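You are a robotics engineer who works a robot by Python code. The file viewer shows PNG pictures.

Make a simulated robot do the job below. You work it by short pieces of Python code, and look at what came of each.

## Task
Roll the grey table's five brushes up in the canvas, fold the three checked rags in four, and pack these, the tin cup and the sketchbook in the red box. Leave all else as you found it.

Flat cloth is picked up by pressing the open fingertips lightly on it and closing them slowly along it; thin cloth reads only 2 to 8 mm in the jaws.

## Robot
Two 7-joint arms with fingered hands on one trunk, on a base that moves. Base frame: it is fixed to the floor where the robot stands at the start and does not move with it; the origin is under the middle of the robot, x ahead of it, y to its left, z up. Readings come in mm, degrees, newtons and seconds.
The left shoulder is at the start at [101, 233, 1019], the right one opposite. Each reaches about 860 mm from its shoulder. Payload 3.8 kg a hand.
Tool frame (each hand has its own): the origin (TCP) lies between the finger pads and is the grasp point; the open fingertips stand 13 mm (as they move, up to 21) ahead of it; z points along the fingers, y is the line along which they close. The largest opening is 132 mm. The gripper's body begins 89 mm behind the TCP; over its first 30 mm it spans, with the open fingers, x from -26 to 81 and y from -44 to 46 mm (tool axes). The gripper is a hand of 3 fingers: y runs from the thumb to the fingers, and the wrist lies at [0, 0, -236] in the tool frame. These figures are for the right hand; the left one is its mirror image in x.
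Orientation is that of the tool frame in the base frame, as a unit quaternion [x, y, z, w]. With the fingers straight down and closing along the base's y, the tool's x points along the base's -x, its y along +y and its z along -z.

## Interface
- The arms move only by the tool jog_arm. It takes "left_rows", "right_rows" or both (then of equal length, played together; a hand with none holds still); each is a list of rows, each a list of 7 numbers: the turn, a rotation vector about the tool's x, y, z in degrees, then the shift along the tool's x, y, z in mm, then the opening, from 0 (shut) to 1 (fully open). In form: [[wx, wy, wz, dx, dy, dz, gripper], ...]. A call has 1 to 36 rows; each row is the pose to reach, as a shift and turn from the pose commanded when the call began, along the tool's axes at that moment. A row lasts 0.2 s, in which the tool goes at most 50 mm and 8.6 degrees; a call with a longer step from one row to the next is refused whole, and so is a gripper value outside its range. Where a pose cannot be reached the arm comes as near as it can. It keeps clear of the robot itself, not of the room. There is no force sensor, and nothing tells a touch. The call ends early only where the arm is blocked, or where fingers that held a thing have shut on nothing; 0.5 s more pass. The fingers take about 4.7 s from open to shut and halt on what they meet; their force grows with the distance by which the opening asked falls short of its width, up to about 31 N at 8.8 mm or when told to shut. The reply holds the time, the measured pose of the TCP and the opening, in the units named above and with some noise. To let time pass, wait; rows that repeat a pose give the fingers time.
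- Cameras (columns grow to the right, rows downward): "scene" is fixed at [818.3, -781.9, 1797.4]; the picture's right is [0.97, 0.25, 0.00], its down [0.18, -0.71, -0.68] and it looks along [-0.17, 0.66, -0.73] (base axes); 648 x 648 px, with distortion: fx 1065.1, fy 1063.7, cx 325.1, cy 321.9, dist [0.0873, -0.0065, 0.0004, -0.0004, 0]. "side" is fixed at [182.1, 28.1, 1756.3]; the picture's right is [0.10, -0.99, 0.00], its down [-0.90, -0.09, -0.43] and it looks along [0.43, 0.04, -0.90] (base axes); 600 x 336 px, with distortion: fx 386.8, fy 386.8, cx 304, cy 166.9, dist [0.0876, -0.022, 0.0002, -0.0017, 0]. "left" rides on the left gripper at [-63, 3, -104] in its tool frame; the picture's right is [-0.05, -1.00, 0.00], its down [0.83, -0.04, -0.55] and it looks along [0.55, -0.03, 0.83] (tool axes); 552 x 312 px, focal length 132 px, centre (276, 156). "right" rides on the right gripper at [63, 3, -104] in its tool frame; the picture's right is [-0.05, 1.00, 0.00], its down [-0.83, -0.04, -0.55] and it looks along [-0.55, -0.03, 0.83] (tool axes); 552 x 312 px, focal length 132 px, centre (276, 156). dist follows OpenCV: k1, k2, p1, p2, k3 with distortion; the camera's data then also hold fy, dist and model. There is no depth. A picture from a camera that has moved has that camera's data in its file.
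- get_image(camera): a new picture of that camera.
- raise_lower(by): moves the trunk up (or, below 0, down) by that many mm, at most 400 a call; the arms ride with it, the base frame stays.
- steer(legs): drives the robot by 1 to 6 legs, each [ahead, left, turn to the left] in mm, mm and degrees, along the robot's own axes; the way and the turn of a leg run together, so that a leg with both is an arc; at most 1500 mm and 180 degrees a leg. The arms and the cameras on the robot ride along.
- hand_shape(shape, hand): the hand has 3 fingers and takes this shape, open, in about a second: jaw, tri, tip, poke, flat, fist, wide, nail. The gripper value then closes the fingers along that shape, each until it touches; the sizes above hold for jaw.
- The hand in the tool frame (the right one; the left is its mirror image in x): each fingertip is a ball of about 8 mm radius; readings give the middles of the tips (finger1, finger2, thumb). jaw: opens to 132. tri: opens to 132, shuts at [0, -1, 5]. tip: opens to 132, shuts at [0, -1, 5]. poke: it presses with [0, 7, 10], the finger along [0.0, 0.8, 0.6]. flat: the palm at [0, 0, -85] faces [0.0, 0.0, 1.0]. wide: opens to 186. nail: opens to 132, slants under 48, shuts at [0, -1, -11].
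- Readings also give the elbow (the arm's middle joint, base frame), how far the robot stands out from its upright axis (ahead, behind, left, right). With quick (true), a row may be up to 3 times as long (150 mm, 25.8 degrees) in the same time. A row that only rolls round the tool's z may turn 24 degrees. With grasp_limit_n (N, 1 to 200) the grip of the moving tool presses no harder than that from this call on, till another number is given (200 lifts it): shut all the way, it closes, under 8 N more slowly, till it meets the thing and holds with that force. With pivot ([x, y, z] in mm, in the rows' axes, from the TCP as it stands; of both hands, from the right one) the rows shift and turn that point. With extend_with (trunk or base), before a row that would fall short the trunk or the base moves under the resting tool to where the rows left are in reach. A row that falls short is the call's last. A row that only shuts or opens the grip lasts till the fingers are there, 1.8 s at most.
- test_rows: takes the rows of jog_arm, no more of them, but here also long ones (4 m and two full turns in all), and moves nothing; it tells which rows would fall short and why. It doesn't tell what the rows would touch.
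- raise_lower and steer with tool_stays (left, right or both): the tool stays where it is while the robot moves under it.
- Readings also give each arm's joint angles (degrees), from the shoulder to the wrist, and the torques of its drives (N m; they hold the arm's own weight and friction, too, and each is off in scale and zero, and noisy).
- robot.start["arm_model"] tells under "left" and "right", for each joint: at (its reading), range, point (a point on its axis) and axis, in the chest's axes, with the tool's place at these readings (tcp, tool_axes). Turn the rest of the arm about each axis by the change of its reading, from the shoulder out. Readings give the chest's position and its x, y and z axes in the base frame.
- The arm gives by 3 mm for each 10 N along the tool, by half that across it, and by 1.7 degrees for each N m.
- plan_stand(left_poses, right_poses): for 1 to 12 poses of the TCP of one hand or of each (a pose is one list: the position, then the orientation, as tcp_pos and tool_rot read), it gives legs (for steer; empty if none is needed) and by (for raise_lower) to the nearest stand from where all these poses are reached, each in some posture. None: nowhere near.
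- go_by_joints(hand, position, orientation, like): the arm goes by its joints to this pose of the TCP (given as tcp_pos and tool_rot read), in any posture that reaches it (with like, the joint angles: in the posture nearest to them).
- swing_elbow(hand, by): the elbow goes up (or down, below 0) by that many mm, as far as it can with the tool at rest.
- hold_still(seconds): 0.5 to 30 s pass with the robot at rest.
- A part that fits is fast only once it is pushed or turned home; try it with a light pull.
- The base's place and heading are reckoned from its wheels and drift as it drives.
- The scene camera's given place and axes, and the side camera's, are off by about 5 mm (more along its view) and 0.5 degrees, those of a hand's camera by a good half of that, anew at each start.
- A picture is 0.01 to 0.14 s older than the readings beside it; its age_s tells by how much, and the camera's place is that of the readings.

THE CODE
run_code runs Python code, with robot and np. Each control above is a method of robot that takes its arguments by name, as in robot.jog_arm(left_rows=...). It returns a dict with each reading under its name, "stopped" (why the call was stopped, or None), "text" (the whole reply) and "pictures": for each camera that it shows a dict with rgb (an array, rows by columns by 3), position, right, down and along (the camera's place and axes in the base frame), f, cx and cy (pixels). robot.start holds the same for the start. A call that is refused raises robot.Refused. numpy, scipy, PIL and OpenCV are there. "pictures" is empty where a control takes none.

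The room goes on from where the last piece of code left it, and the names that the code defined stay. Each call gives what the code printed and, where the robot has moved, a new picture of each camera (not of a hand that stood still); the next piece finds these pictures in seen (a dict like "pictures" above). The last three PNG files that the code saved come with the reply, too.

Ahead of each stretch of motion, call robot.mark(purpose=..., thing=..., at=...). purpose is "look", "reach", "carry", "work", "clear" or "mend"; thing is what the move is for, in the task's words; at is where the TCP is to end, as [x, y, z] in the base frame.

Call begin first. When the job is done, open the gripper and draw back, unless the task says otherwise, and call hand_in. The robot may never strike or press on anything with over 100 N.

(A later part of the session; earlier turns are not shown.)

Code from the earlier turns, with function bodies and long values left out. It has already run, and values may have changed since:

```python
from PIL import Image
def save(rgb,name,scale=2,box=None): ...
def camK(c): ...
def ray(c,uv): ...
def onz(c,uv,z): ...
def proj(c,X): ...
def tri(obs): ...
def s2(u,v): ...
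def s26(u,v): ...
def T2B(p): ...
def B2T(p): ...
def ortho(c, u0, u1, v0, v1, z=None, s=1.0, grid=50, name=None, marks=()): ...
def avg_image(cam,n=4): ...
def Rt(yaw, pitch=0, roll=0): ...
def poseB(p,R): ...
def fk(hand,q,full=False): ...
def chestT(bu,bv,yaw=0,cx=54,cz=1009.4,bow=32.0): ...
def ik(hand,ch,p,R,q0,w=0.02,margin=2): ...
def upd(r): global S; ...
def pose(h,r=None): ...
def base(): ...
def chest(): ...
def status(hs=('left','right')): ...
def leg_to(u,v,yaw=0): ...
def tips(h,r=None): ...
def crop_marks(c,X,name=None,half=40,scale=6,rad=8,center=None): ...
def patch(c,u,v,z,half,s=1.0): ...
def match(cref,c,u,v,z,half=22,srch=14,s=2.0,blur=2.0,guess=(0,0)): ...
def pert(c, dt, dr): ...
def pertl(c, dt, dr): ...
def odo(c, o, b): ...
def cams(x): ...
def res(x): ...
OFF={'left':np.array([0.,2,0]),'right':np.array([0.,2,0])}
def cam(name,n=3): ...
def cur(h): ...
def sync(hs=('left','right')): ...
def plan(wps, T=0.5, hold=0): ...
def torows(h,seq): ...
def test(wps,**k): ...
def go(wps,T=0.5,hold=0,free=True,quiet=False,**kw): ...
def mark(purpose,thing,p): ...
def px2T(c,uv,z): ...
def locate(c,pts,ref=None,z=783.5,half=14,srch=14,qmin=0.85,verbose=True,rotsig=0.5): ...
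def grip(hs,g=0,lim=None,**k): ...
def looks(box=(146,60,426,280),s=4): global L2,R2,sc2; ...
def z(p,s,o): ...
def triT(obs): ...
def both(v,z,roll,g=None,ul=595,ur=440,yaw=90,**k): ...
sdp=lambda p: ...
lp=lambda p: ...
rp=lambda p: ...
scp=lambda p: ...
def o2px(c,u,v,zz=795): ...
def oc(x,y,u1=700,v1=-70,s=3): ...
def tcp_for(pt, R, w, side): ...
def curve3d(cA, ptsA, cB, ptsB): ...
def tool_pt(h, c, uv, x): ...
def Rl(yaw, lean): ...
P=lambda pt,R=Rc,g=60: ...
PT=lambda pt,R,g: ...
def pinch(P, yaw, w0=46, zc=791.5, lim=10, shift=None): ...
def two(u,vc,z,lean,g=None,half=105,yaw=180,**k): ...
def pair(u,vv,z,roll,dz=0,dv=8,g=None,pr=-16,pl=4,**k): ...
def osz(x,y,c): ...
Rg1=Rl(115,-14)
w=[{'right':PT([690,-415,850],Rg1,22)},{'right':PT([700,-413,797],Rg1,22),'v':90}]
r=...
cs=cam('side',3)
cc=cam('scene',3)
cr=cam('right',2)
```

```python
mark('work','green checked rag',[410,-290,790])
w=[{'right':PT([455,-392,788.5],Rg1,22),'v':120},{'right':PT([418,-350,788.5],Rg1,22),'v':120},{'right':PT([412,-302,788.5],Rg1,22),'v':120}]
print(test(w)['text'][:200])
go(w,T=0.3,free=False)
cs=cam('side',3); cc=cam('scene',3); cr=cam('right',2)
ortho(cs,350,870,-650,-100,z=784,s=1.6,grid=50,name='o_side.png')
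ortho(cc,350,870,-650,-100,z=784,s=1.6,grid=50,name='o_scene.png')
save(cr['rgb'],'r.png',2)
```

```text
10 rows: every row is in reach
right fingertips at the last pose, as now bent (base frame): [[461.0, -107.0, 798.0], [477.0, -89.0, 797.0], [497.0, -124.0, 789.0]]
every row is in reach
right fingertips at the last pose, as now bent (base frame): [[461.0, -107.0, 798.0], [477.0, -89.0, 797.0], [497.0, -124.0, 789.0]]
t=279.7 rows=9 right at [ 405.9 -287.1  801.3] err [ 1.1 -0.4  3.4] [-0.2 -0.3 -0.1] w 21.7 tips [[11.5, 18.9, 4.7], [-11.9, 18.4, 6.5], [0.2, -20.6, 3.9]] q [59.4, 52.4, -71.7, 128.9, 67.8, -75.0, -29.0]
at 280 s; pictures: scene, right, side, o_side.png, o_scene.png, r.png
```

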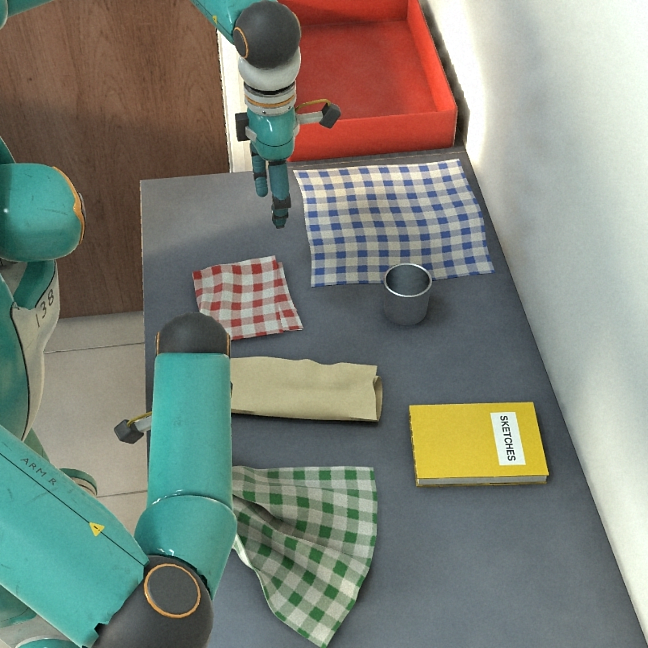

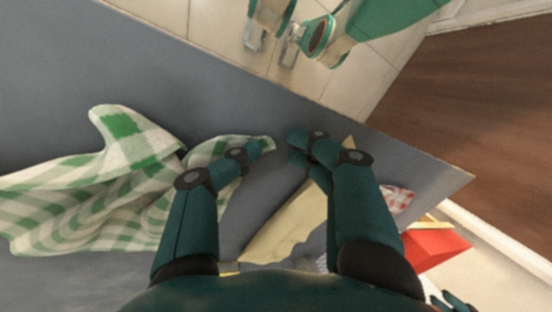

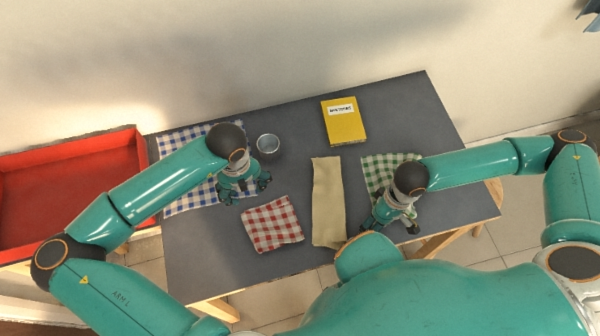

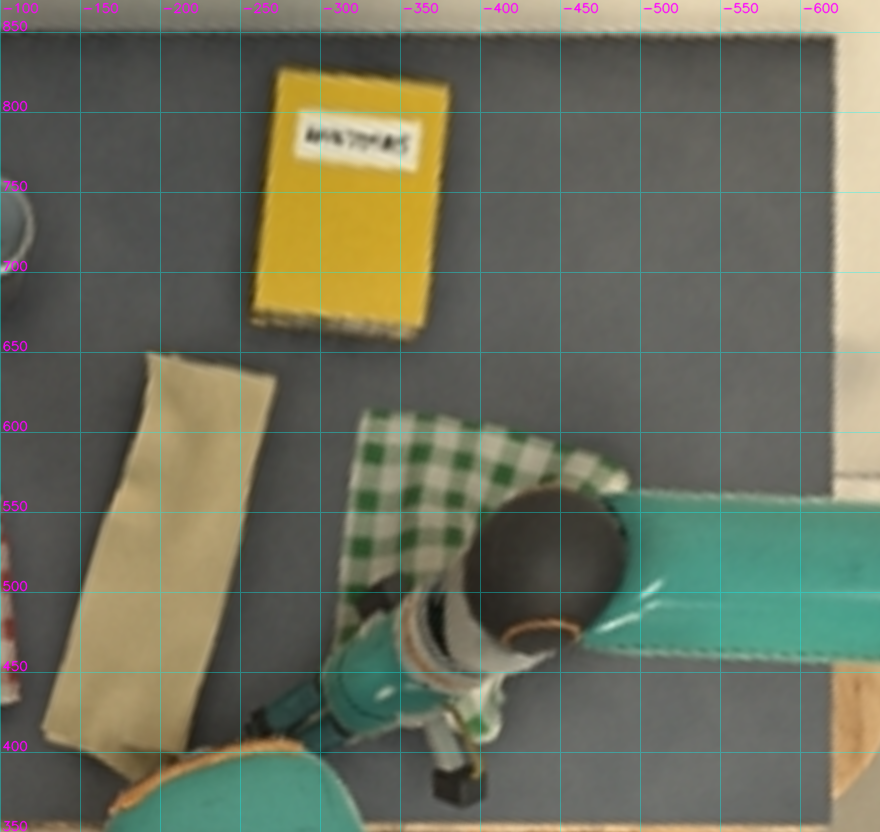

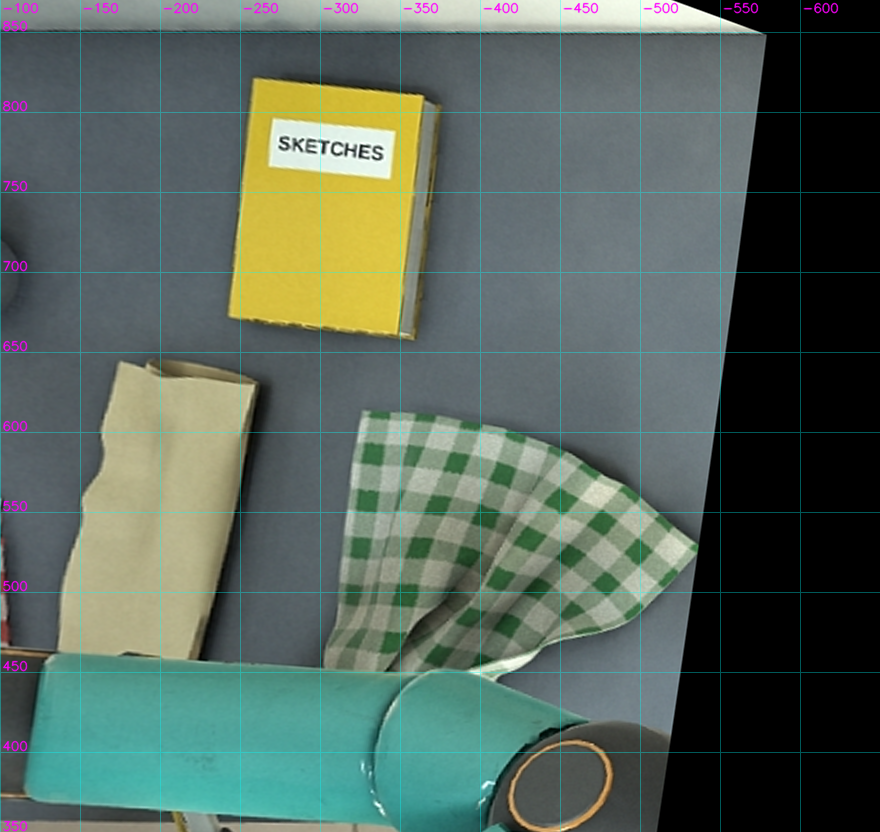

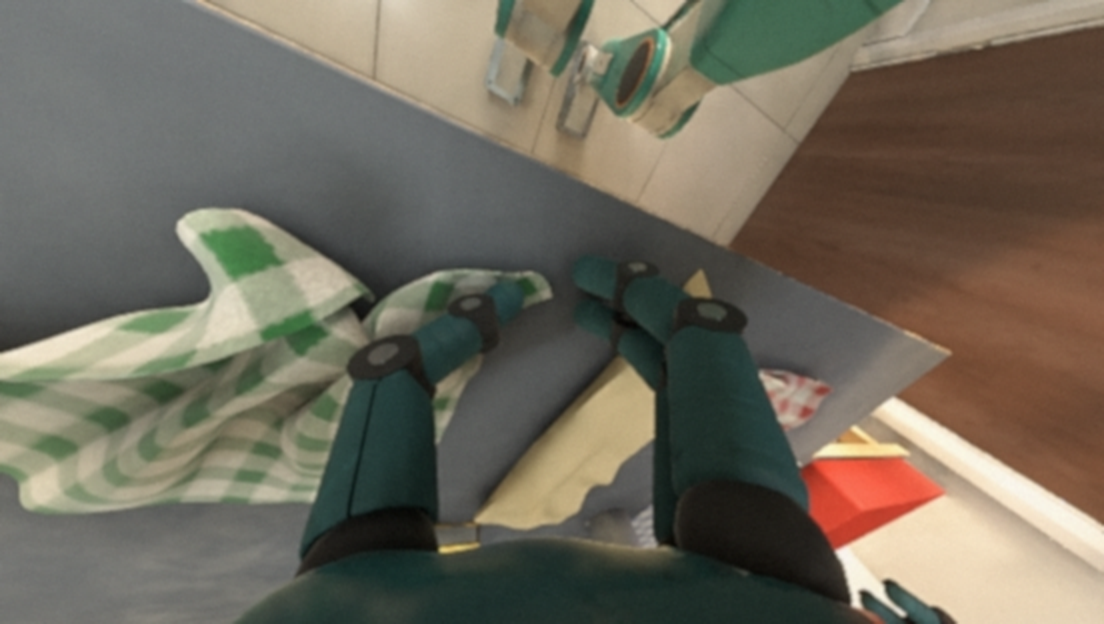

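```python
cs=cam('side',6); cr=cam('right',4)
save(cs['rgb'],'s.png',10,(370,180,440,250))
save(cr['rgb'],'r.png',4,(40,70,300,220))
ortho(cr,340,560,-520,-250,z=800,s=3,grid=20,name='o_r.png')
print(tips('right'))
```

```text
[[ 462.  -107.   801.2]
 [ 478.1  -89.9  799.4]
 [ 497.9 -125.1  792.6]]
at 280 s; pictures: s.png, r.png, o_r.png
```

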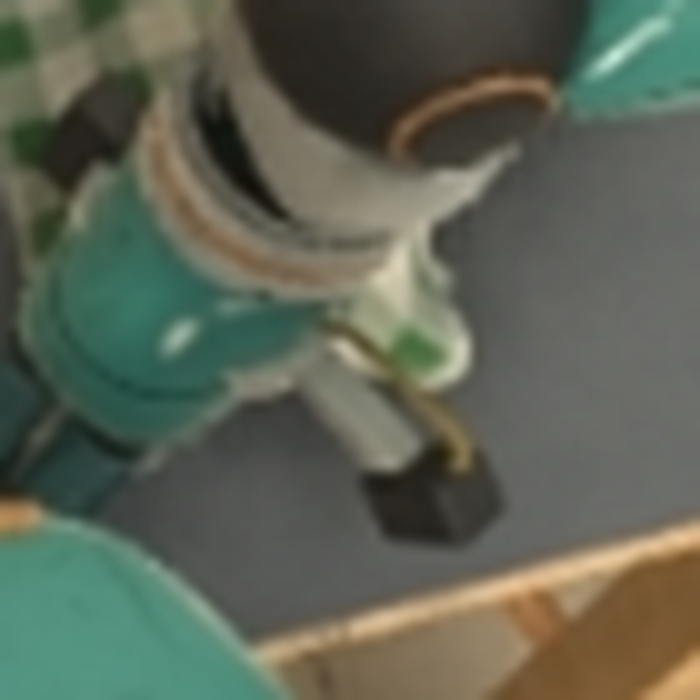

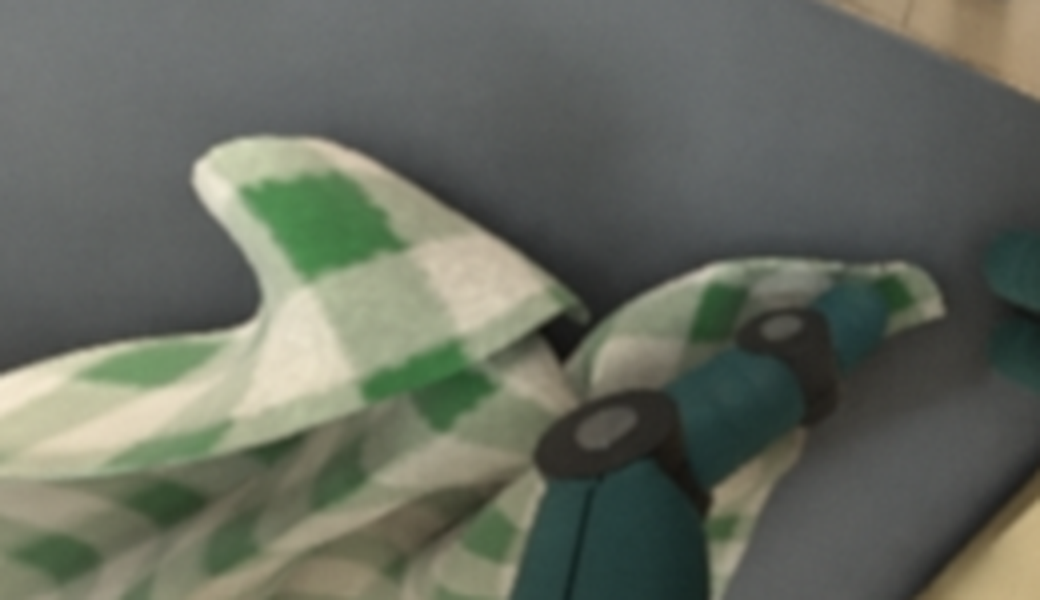

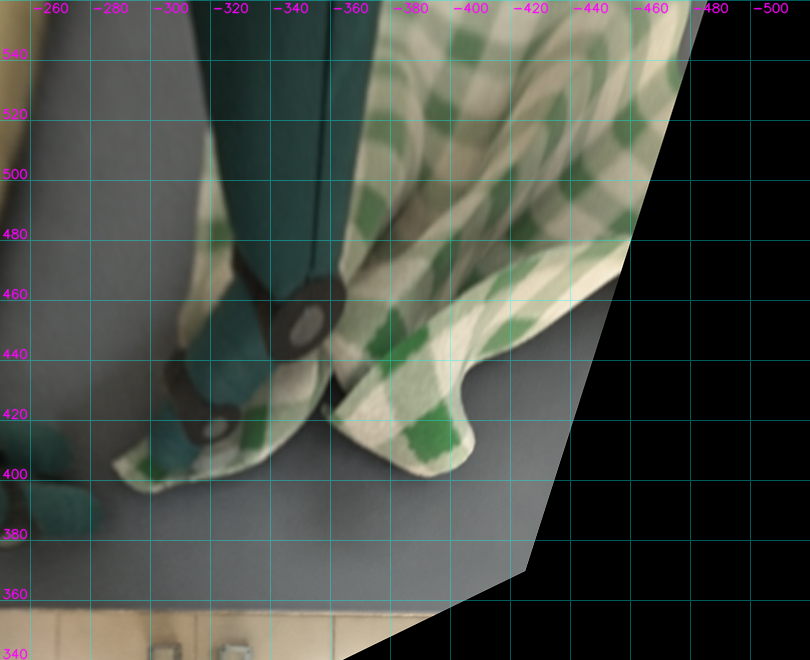

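```python
zs=lambda p:z(p,10,(370,180)); zr=lambda p:z(p,4,(40,70))
print(triT([(cs,zs((418,350))),(cr,zr((320,220)))]))
print(triT([(cs,zs((462,362))),(cr,zr((200,160)))]))
print(triT([(cs,zs((428,240))),(cr,zr((258,310)))]))
for zz in (790,800,810,820):
    print(zz,[px2T(cr,zr(p),zz).round(0).tolist() for p in [(585,315),(420,372),(230,425),(480,275),(320,220)]])
cc=cam('scene',5)
save(cc['rgb'],'sc.png',5,(210,450,400,648))
print(B2T(cr['position']))
```

```text
(array([ 410.9, -390.6,  806.9]), [0.0, 0.0])
(array([ 403.5, -398.5,  811.5]), [0.3, 0.3])
(array([ 442.5, -412.1,  788.6]), [0.4, 0.4])
790 [[430.0, -360.0, 790.0], [451.0, -389.0, 790.0], [471.0, -420.0, 790.0], [425.0, -378.0, 790.0], [420.0, -401.0, 790.0]]
800 [[423.0, -358.0, 800.0], [443.0, -384.0, 800.0], [461.0, -412.0, 800.0], [419.0, -374.0, 800.0], [415.0, -395.0, 800.0]]
810 [[417.0, -355.0, 810.0], [434.0, -379.0, 810.0], [451.0, -404.0, 810.0], [413.0, -370.0, 810.0], [409.0, -389.0, 810.0]]
820 [[411.0, -353.0, 820.0], [426.0, -374.0, 820.0], [441.0, -397.0, 820.0], [407.0, -366.0, 820.0], [404.0, -383.0, 820.0]]
[ 358.5 -333.2  903.1]
at 280 s; pictures: sc.png
```

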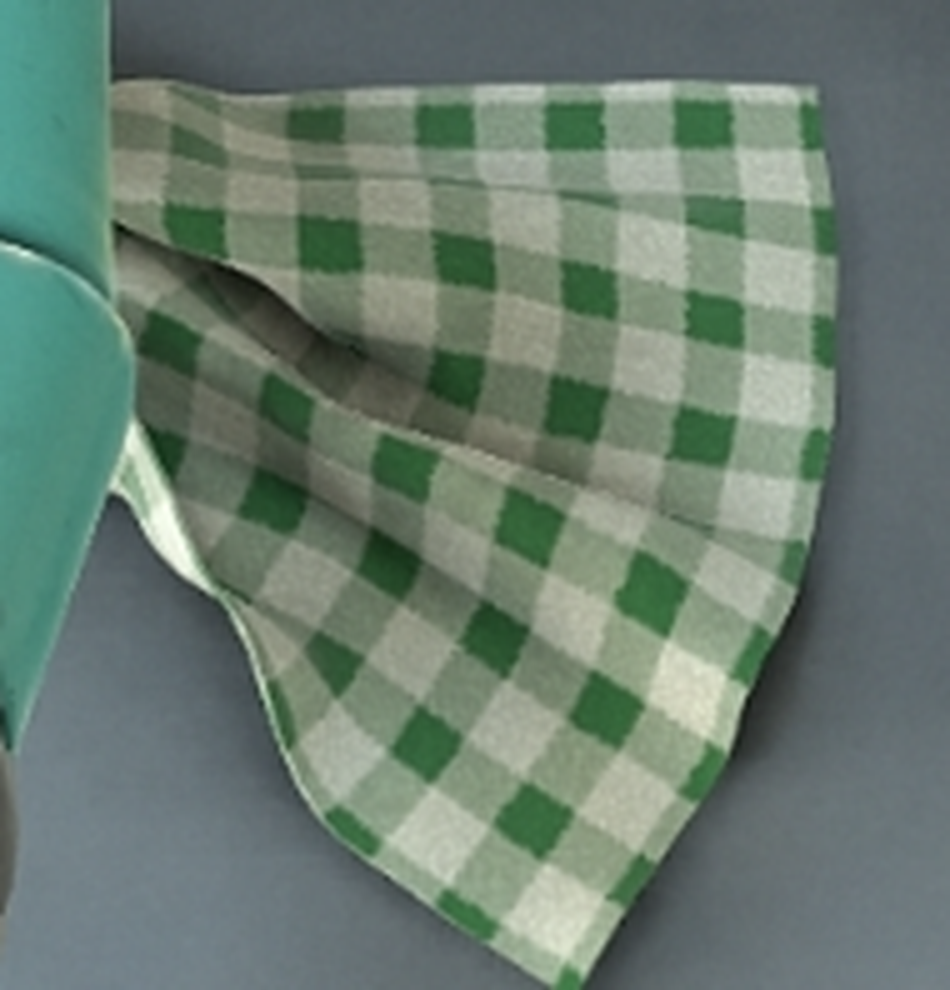

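```python
w=[{'right':([408,-290,835],Rg1,26),'left':([525,-70,905],Rt(115),46),'t':0.4},
   {'right':([470,-420,860],Rl(124,-5),40),'left':([500,-220,880],Rt(152),46),'v':220},
   {'right':([505,-462,850],Rl(128,-1.5),46),'left':([488,-325,850],Rl(175,-1.5),46),'v':180}]
print(test(w)['text'][:300])
```

```text
13 rows: every row is in reach
left fingertips at the last pose, as now bent (base frame): [[544.0, -111.0, 849.0], [551.0, -134.0, 849.0], [606.0, -105.0, 848.0]]
right fingertips at the last pose, as now bent (base frame): [[619.0, -238.0, 845.0], [631.0, -217.0, 844.0], [659.0, -247.0, 845.0]]
every row is in reach
left fingertips at the last pose, as now bent (base frame): [[544.0, -111.0, 849.0], [551.0, -134.0, 849.0], [606.0, -105.0, 848.0]]
right fingertips at the last pose, as now bent (base frame): [[619.0, -238.0, 845.0], [631.0, -217.0, 844.0], [659.0, -247.0, 845.0]]
at 280 s; pictures: scene, side
```

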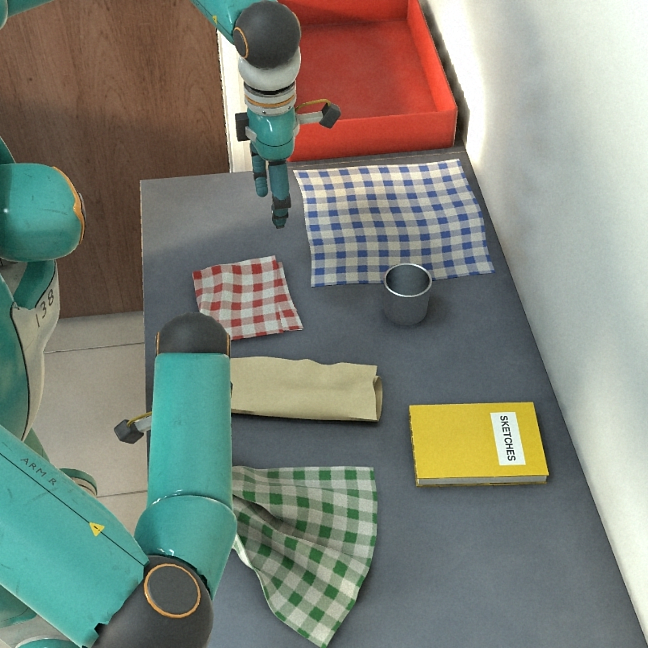

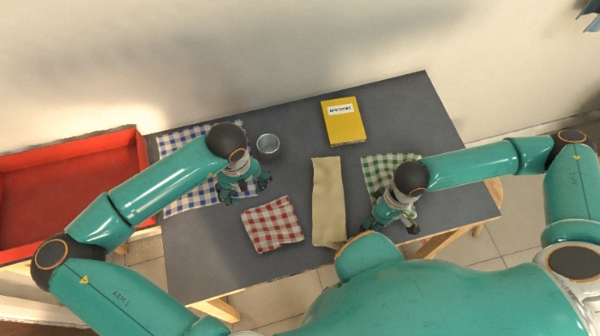

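```python
mark('reach','green checked rag',[505,-462,850])
go(w,T=0.4)
cs=cam('side',3); cc=cam('scene',3); cr=cam('right',3); cl=cam('left',3)
save(cr['rgb'],'r.png',2); save(cl['rgb'],'l.png',2)
ortho(cl,350,650,-580,-250,z=786,s=2.6,grid=20,name='o_l.png')
```

```text
t=282.7 rows=12 left at [ 487.6 -325.5  849.6] err [-0.4 -0.5 -0.4] [-0.2  0.1  0.2] w 44.6 tips [[-12.1, 30.6, 5.1], [12.0, 30.0, 5.2], [-0.5, -30.5, 3.9]] q [80.9, 7.5, -67.9, 84.0, -110.0, 94.8, 84.8]
t=282.7 rows=12 right at [ 505.1 -461.6  850.1] err [0.1 0.4 0.1] [0.2 0.1 0.1] w 46.2 tips [[11.2, 30.6, 4.9], [-11.6, 30.6, 4.4], [0.7, -31.6, 4.0]] q [63.5, 74.3, -66.2, 120.0, 80.4, -77.6, -68.5]
at 283 s; pictures: scene, right, left, side, r.png, l.png, o_l.png
```

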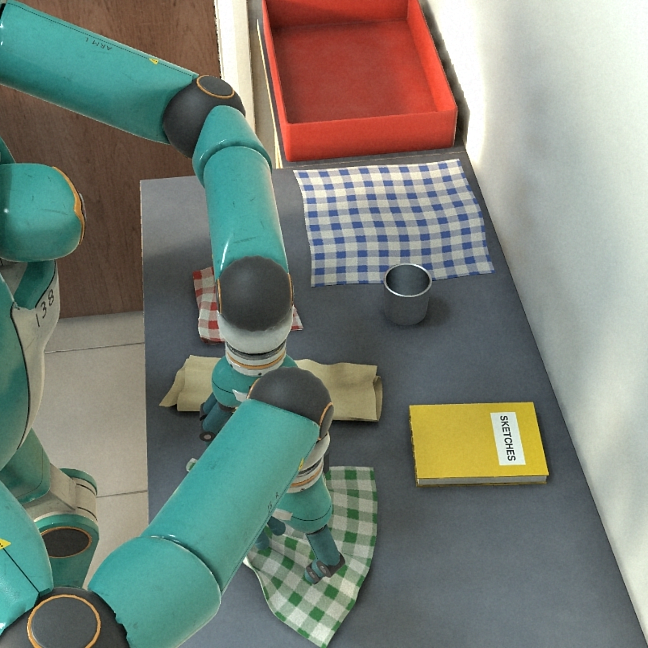

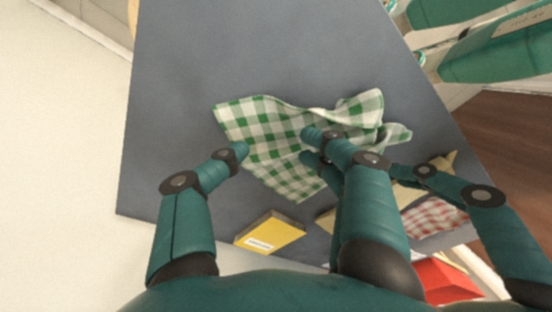

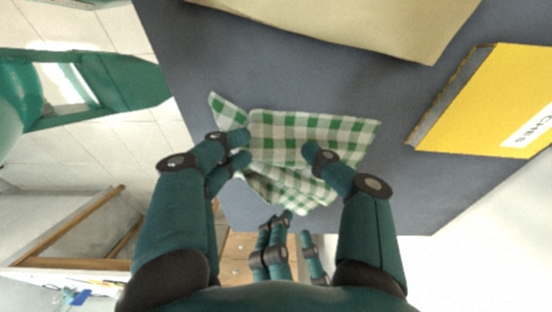

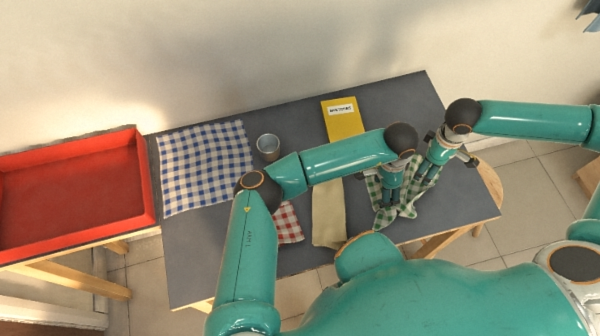

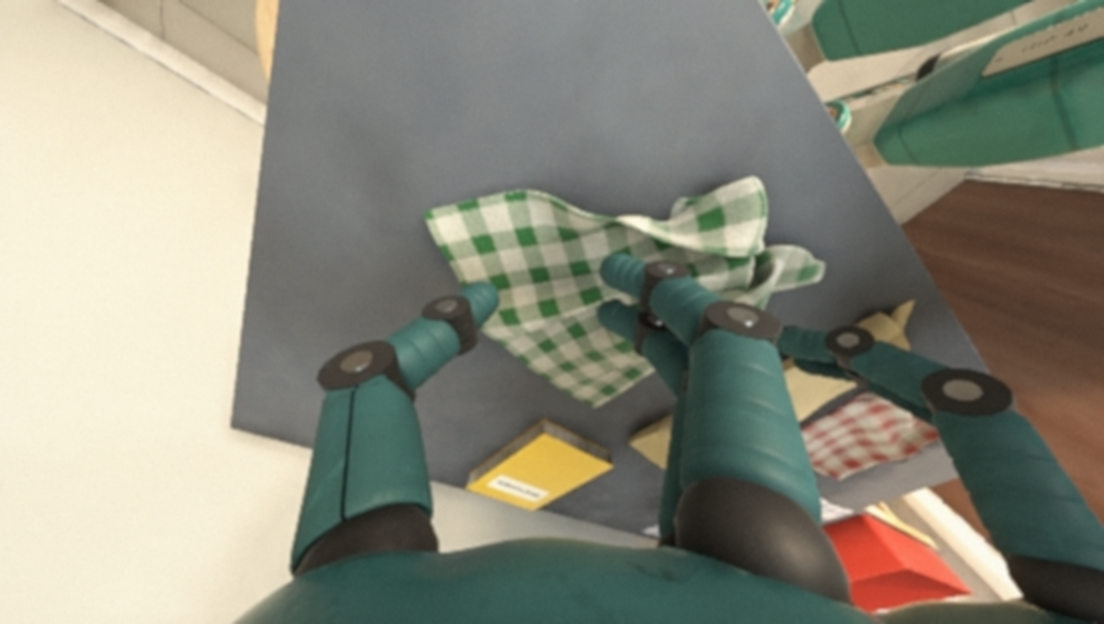

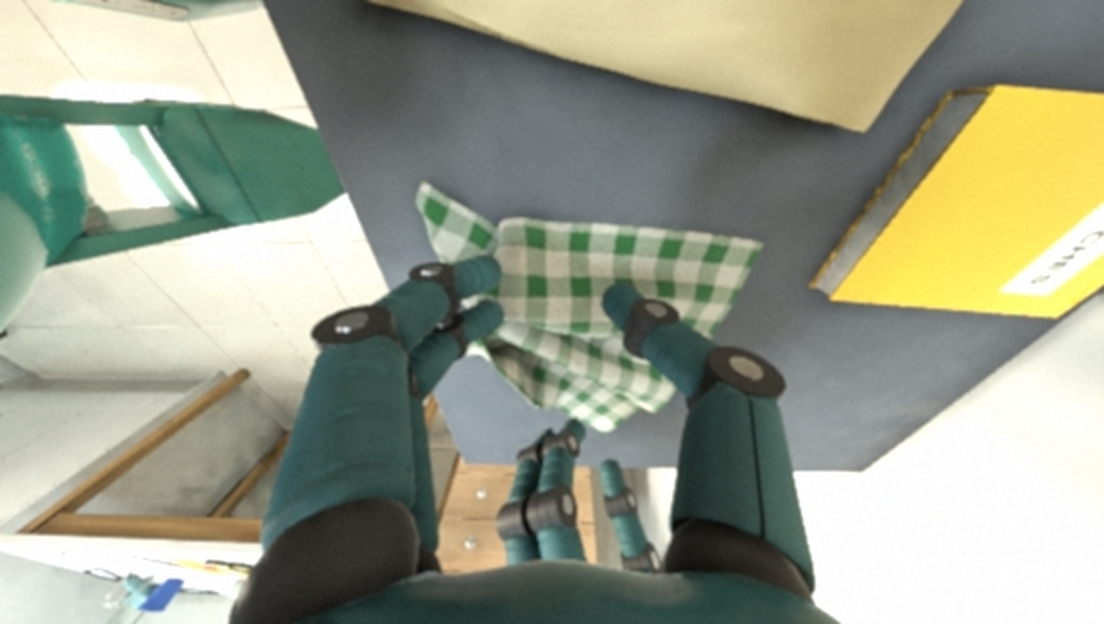

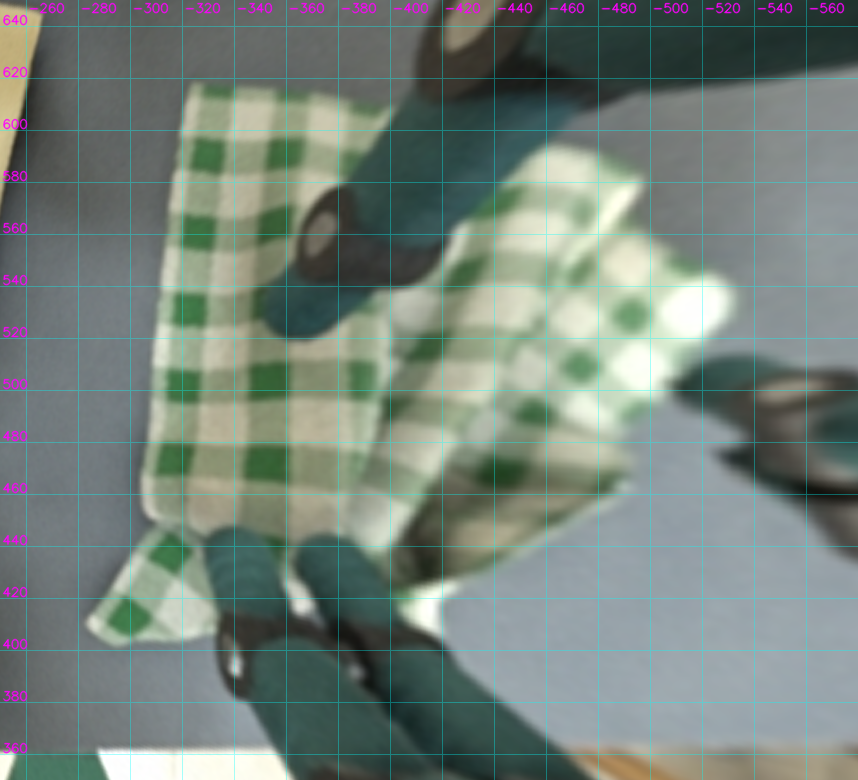

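```python
ortho(cr,350,650,-580,-250,z=788,s=2.6,grid=20,name='o_r.png')
save(cr['rgb'],'r.png',5,(205,75,425,215)); save(cs['rgb'],'s.png',10,(355,150,455,235))
```

```text
at 283 s; pictures: o_r.png, r.png, s.png
```

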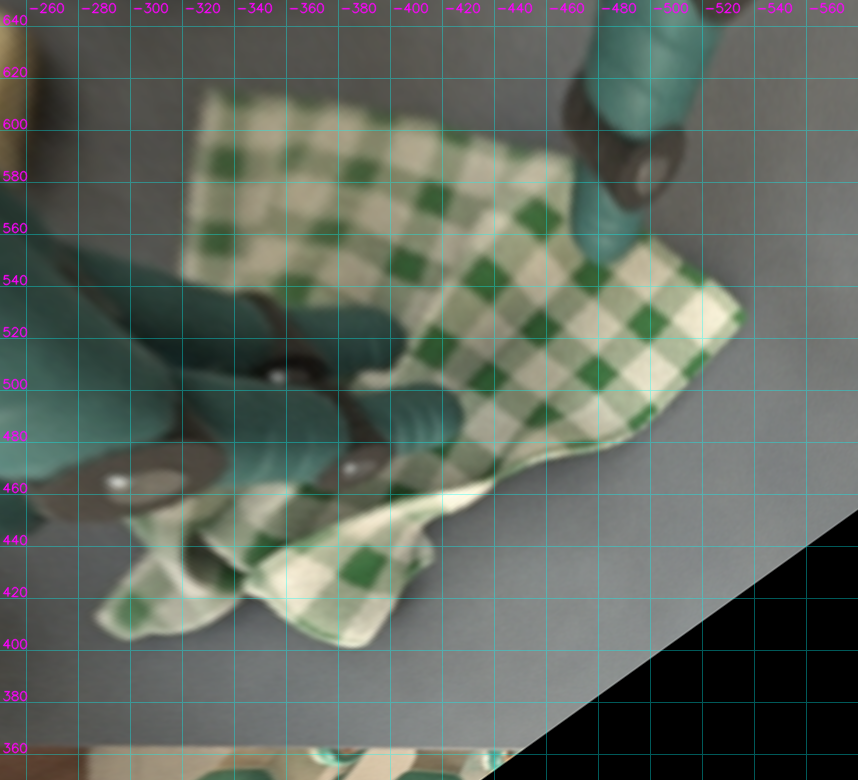

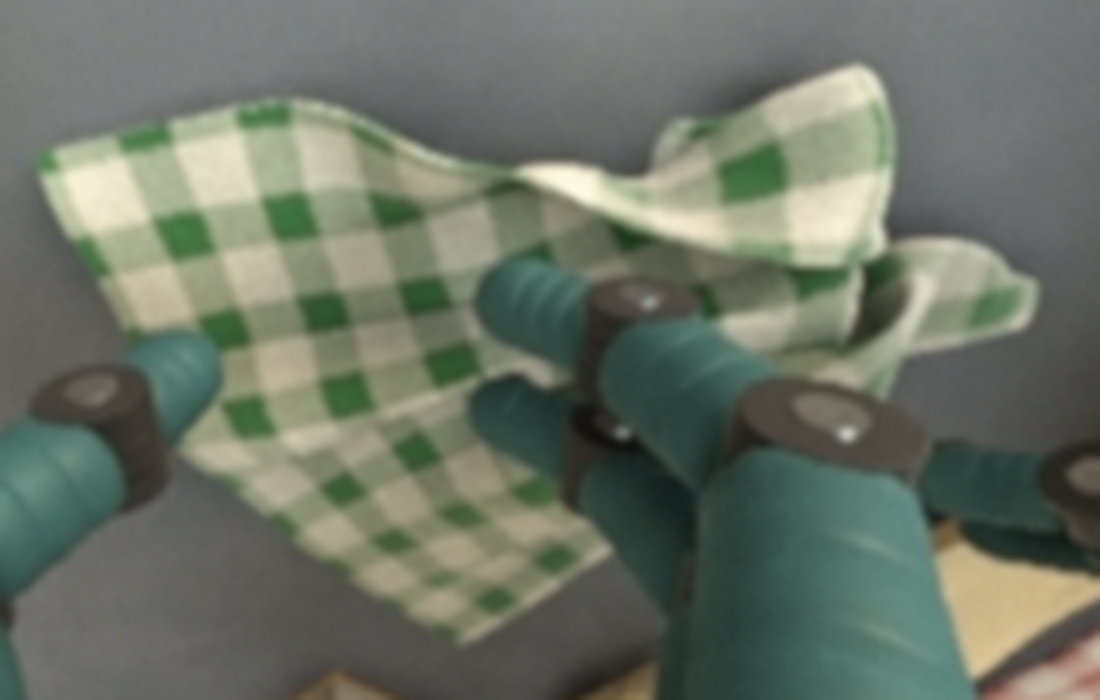

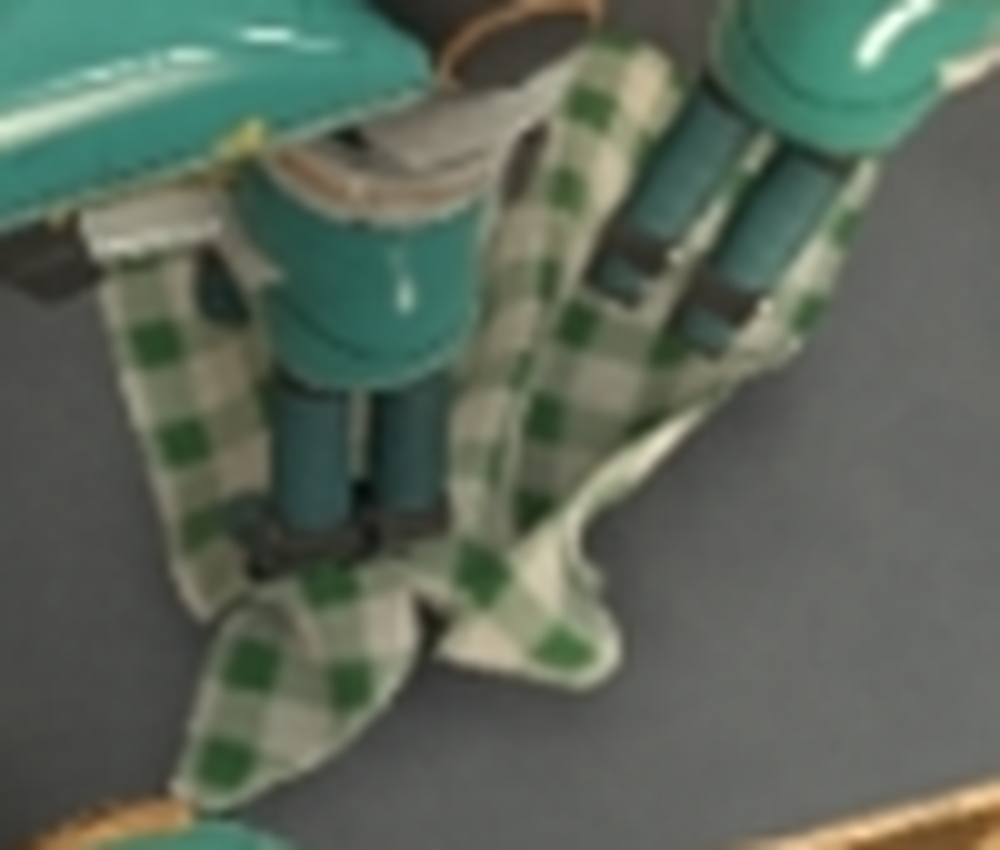

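```python
vc=-405
w1=[{'left':([574,-342,815],Rl(173,-1.5),36),'right':([517,-495,815],Rl(136,-1.5),36),'v':150},{'left':([575.5,-342,803],Rl(173,-1.5),36),'right':([517,-495.5,803],Rl(136,-1.5),36),'v':60}]
w2=[{'left':([565,-330,850],Rl(176,-1.5),None),'right':([535,-503,850],Rl(155,-1.5),None),'v':150},two(550,vc,930,0,half=101,v=150),two(548,vc,1010,0,half=102,v=150)]
w3=[two(545,vc,975,0,half=102,v=100),two(490,vc,925,0,half=102,v=100),two(425,vc,868,0,half=102,v=100),two(470,vc,845,-5,half=102,v=100),two(510,vc,800,-3,half=102,v=100)]
for ww in (w1+w2,w1+w2+w3):
    try: print(test(ww)['text'][:500])
    except Exception as e: print('ERR',e)
```

```text
15 rows: every row is in reach
left fingertips at the last pose, as now bent (base frame): [[592.0, -71.0, 1008.0], [601.0, -93.0, 1008.0], [653.0, -59.0, 1009.0]]
right fingertips at the last pose, as now bent (base frame): [[674.0, -285.0, 1005.0], [665.0, -263.0, 1005.0], [728.0, -251.0, 1006.0]]
every row is in reach
left fingertips at the last pose, as now bent (base frame): [[592.0, -71.0, 1008.0], [601.0, -93.0, 1008.0], [653.0, -59.0, 1009.0]]
right fingertips at the last pose, as now bent (base frame): [[674.0, -285.0, 1005.0], [665.0, -263.0, 1005.0], [728.0, -251.0, 1006.0]]
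30 rows: every row is in reach
left fingertips at the last pose, as now bent (base frame): [[556.0, -85.0, 800.0], [565.0, -108.0, 800.0], [617.0, -74.0, 797.0]]
right fingertips at the last pose, as now bent (base frame): [[639.0, -300.0, 796.0], [630.0, -277.0, 796.0], [693.0, -265.0, 794.0]]
every row is in reach
left fingertips at the last pose, as now bent (base frame): [[556.0, -85.0, 800.0], [565.0, -108.0, 800.0], [617.0, -74.0, 797.0]]
right fingertips at the last pose, as now bent (base frame): [[639.0, -300.0, 796.0], [630.0, -277.0, 796.0], [693.0, -265.0, 794.0]]
at 283 s; pictures: scene, side
```

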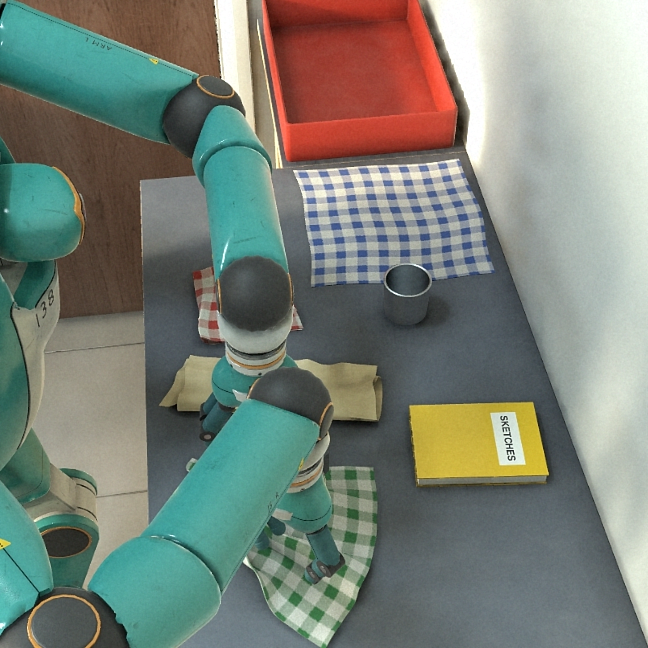

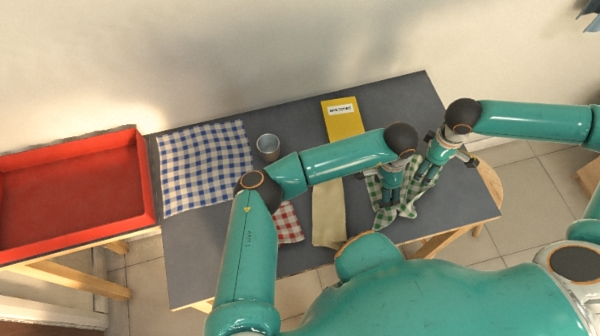

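```python
mark('reach','green checked rag',[575,-342,803])
go(w1,T=0.4)
cr=cam('right',3); cl=cam('left',3)
def tipsT(h): return np.array([B2T(t) for t in tips(h)])-OFF[h]
print(tipsT('left'),tipsT('right'))
a=ortho(cl,510,640,-400,-280,z=786,s=4,grid=20,marks=tipsT('left'))
b=ortho(cr,450,580,-560,-440,z=786,s=4,grid=20,marks=tipsT('right'))
Image.fromarray(np.hstack([a,b])).save('o.png')
```

```text
t=284.3 rows=6 left at [ 575.3 -342.3  802.8] err [-0.2 -0.3 -0.2] [-0.  -0.2 -0. ] w 37.0 tips [[-12.1, 26.5, 5.3], [11.9, 26.1, 4.7], [-0.7, -27.0, 3.5]] q [83.9, -1.0, -69.2, 52.4, -109.9, 85.2, 61.9]
t=284.3 rows=6 right at [ 517.3 -495.9  802.7] err [ 0.3 -0.4 -0.3] [-0.   0.2 -0. ] w 36.3 tips [[12.4, 26.2, 6.0], [-11.3, 25.9, 5.0], [-0.2, -26.9, 3.9]] q [59.1, 73.8, -68.5, 112.6, 77.3, -72.4, -83.6]
[[ 550.4 -327.   798.1]
 [ 547.9 -350.9  798.7]
 [ 602.1 -344.9  798.7]] [[ 489.7 -486.5  797.5]
 [ 506.4 -469.7  798.4]
 [ 536.7 -514.4  798. ]]
at 284 s; pictures: scene, right, left, side, o.png
```

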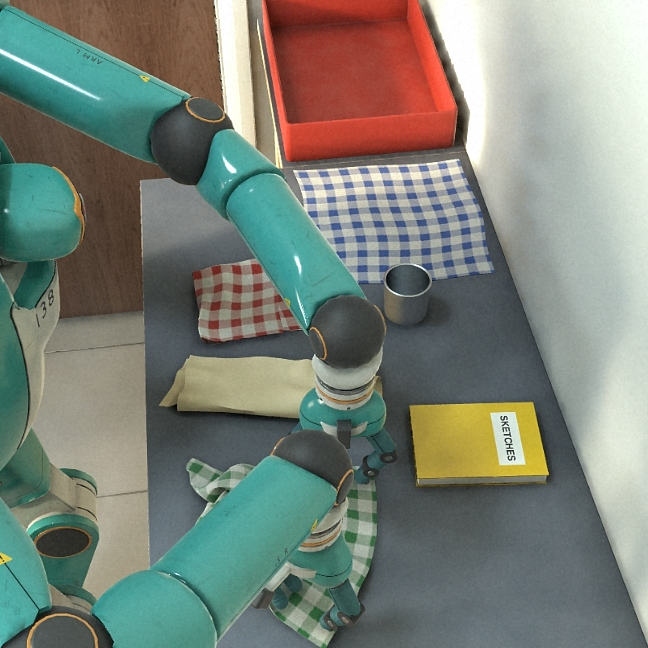

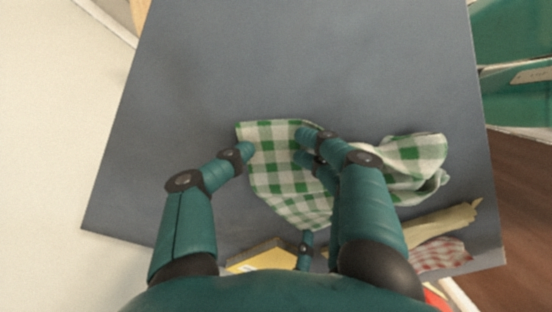

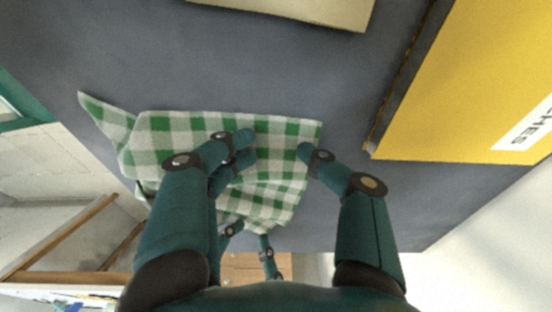

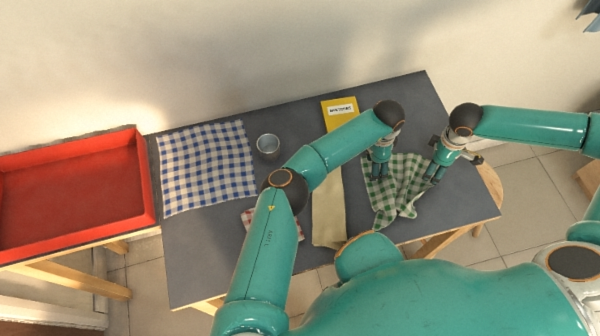

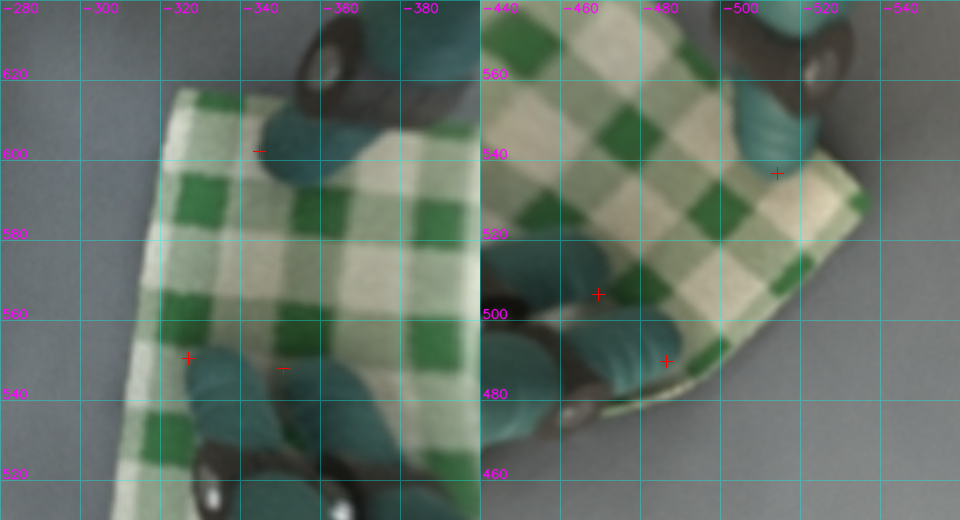

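```python
mark('reach','green checked rag',[578,-340,792])
r=pinch({'left':(578,-340.5),'right':(517.3,-495.3)},{'left':173,'right':136},w0=36)
status()
cr=cam('right',3); cl=cam('left',3)
save(cr['rgb'],'r.png',2); save(cl['rgb'],'l.png',2)
```

```text
t=285.1 rows=3 left at [ 578.5 -340.9  795.6] err [ 0.5 -0.4  4.1] [-0.1 -0.5 -0.2] w 37.6 tips [[-12.1, 26.5, 5.3], [11.9, 26.1, 4.7], [0.8, -26.1, 3.1]] q [83.3, -1.4, -69.6, 50.9, -110.3, 84.0, 60.8]
t=285.1 rows=3 right at [ 517.8 -495.   794.5] err [0.5 0.3 3. ] [-0.2 -0.1 -0.1] w 37.2 tips [[12.4, 25.6, 5.8], [-11.3, 25.9, 5.0], [0.1, -26.9, 3.1]] q [58.4, 72.8, -69.0, 111.8, 76.1, -71.7, -83.4]
t=286.6 rows=5 left at [ 578.4 -340.6  793.2] err [ 0.4 -0.1  1.7] [-0.2 -0.   0.2] w 15.4 tips [[-11.5, 10.3, 3.4], [11.9, 9.7, 3.0], [-0.4, -8.5, -0.3]] q [83.8, -2.8, -68.7, 46.6, -108.5, 84.7, 58.2]
t=286.6 rows=5 right at [ 517.5 -495.2  792.1] err [0.2 0.1 0.6] [-0.1 -0.3 -0. ] w 15.4 tips [[12.5, 11.4, 3.5], [-12.1, 10.2, 3.4], [0.2, -8.9, 0.6]] q [58.1, 73.0, -68.6, 110.4, 78.5, -71.0, -85.7]
t=287.4 rows=1 left at [ 578.5 -340.8  793.6] err [ 0.5 -0.3  2.1] [-0.3  0.1  0.2] w 10.1 tips [[-12.2, 8.6, 2.4], [11.7, 7.2, 2.8], [0.2, -7.9, 0.9]] q [83.9, -2.8, -68.7, 46.5, -108.5, 84.7, 58.2]
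t=287.4 rows=1 right at [ 517.6 -495.   793.2] err [0.3 0.3 1.7] [-0.1 -0.3 -0. ] w 8.2 tips [[12.7, 9.5, 4.2], [-12.4, 7.4, 4.1], [0.2, -7.1, 1.5]] q [58.2, 73.0, -68.5, 110.4, 78.7, -71.1, -85.8]
t 287.4 base [ 139.4 -190.8   -0.4] chest [ 125.8 -191.9 1176.4] bow 9.5 [-473.0, 9.0]
left [ 582.3 -337.3  796.6] y [-0.99, 0.12, 0.06] z [-0.06, 0.0, -1.0] w 10.1 q [83.9, -2.8, -68.7, 46.5, -108.5, 84.7, 58.2] tips [[-12.2, 8.6, 2.4], [11.7, 7.2, 2.8], [0.2, -7.9, 0.9]]
right [ 518.6 -493.   793.2] y [-0.72, 0.69, 0.06] z [-0.04, 0.04, -1.0] w 8.2 q [58.2, 73.0, -68.5, 110.4, 78.7, -71.1, -85.8] tips [[12.7, 9.5, 4.2], [-12.4, 7.4, 4.1], [0.2, -7.1, 1.5]]
at 288 s; pictures: scene, right, left, side, r.png, l.png
```

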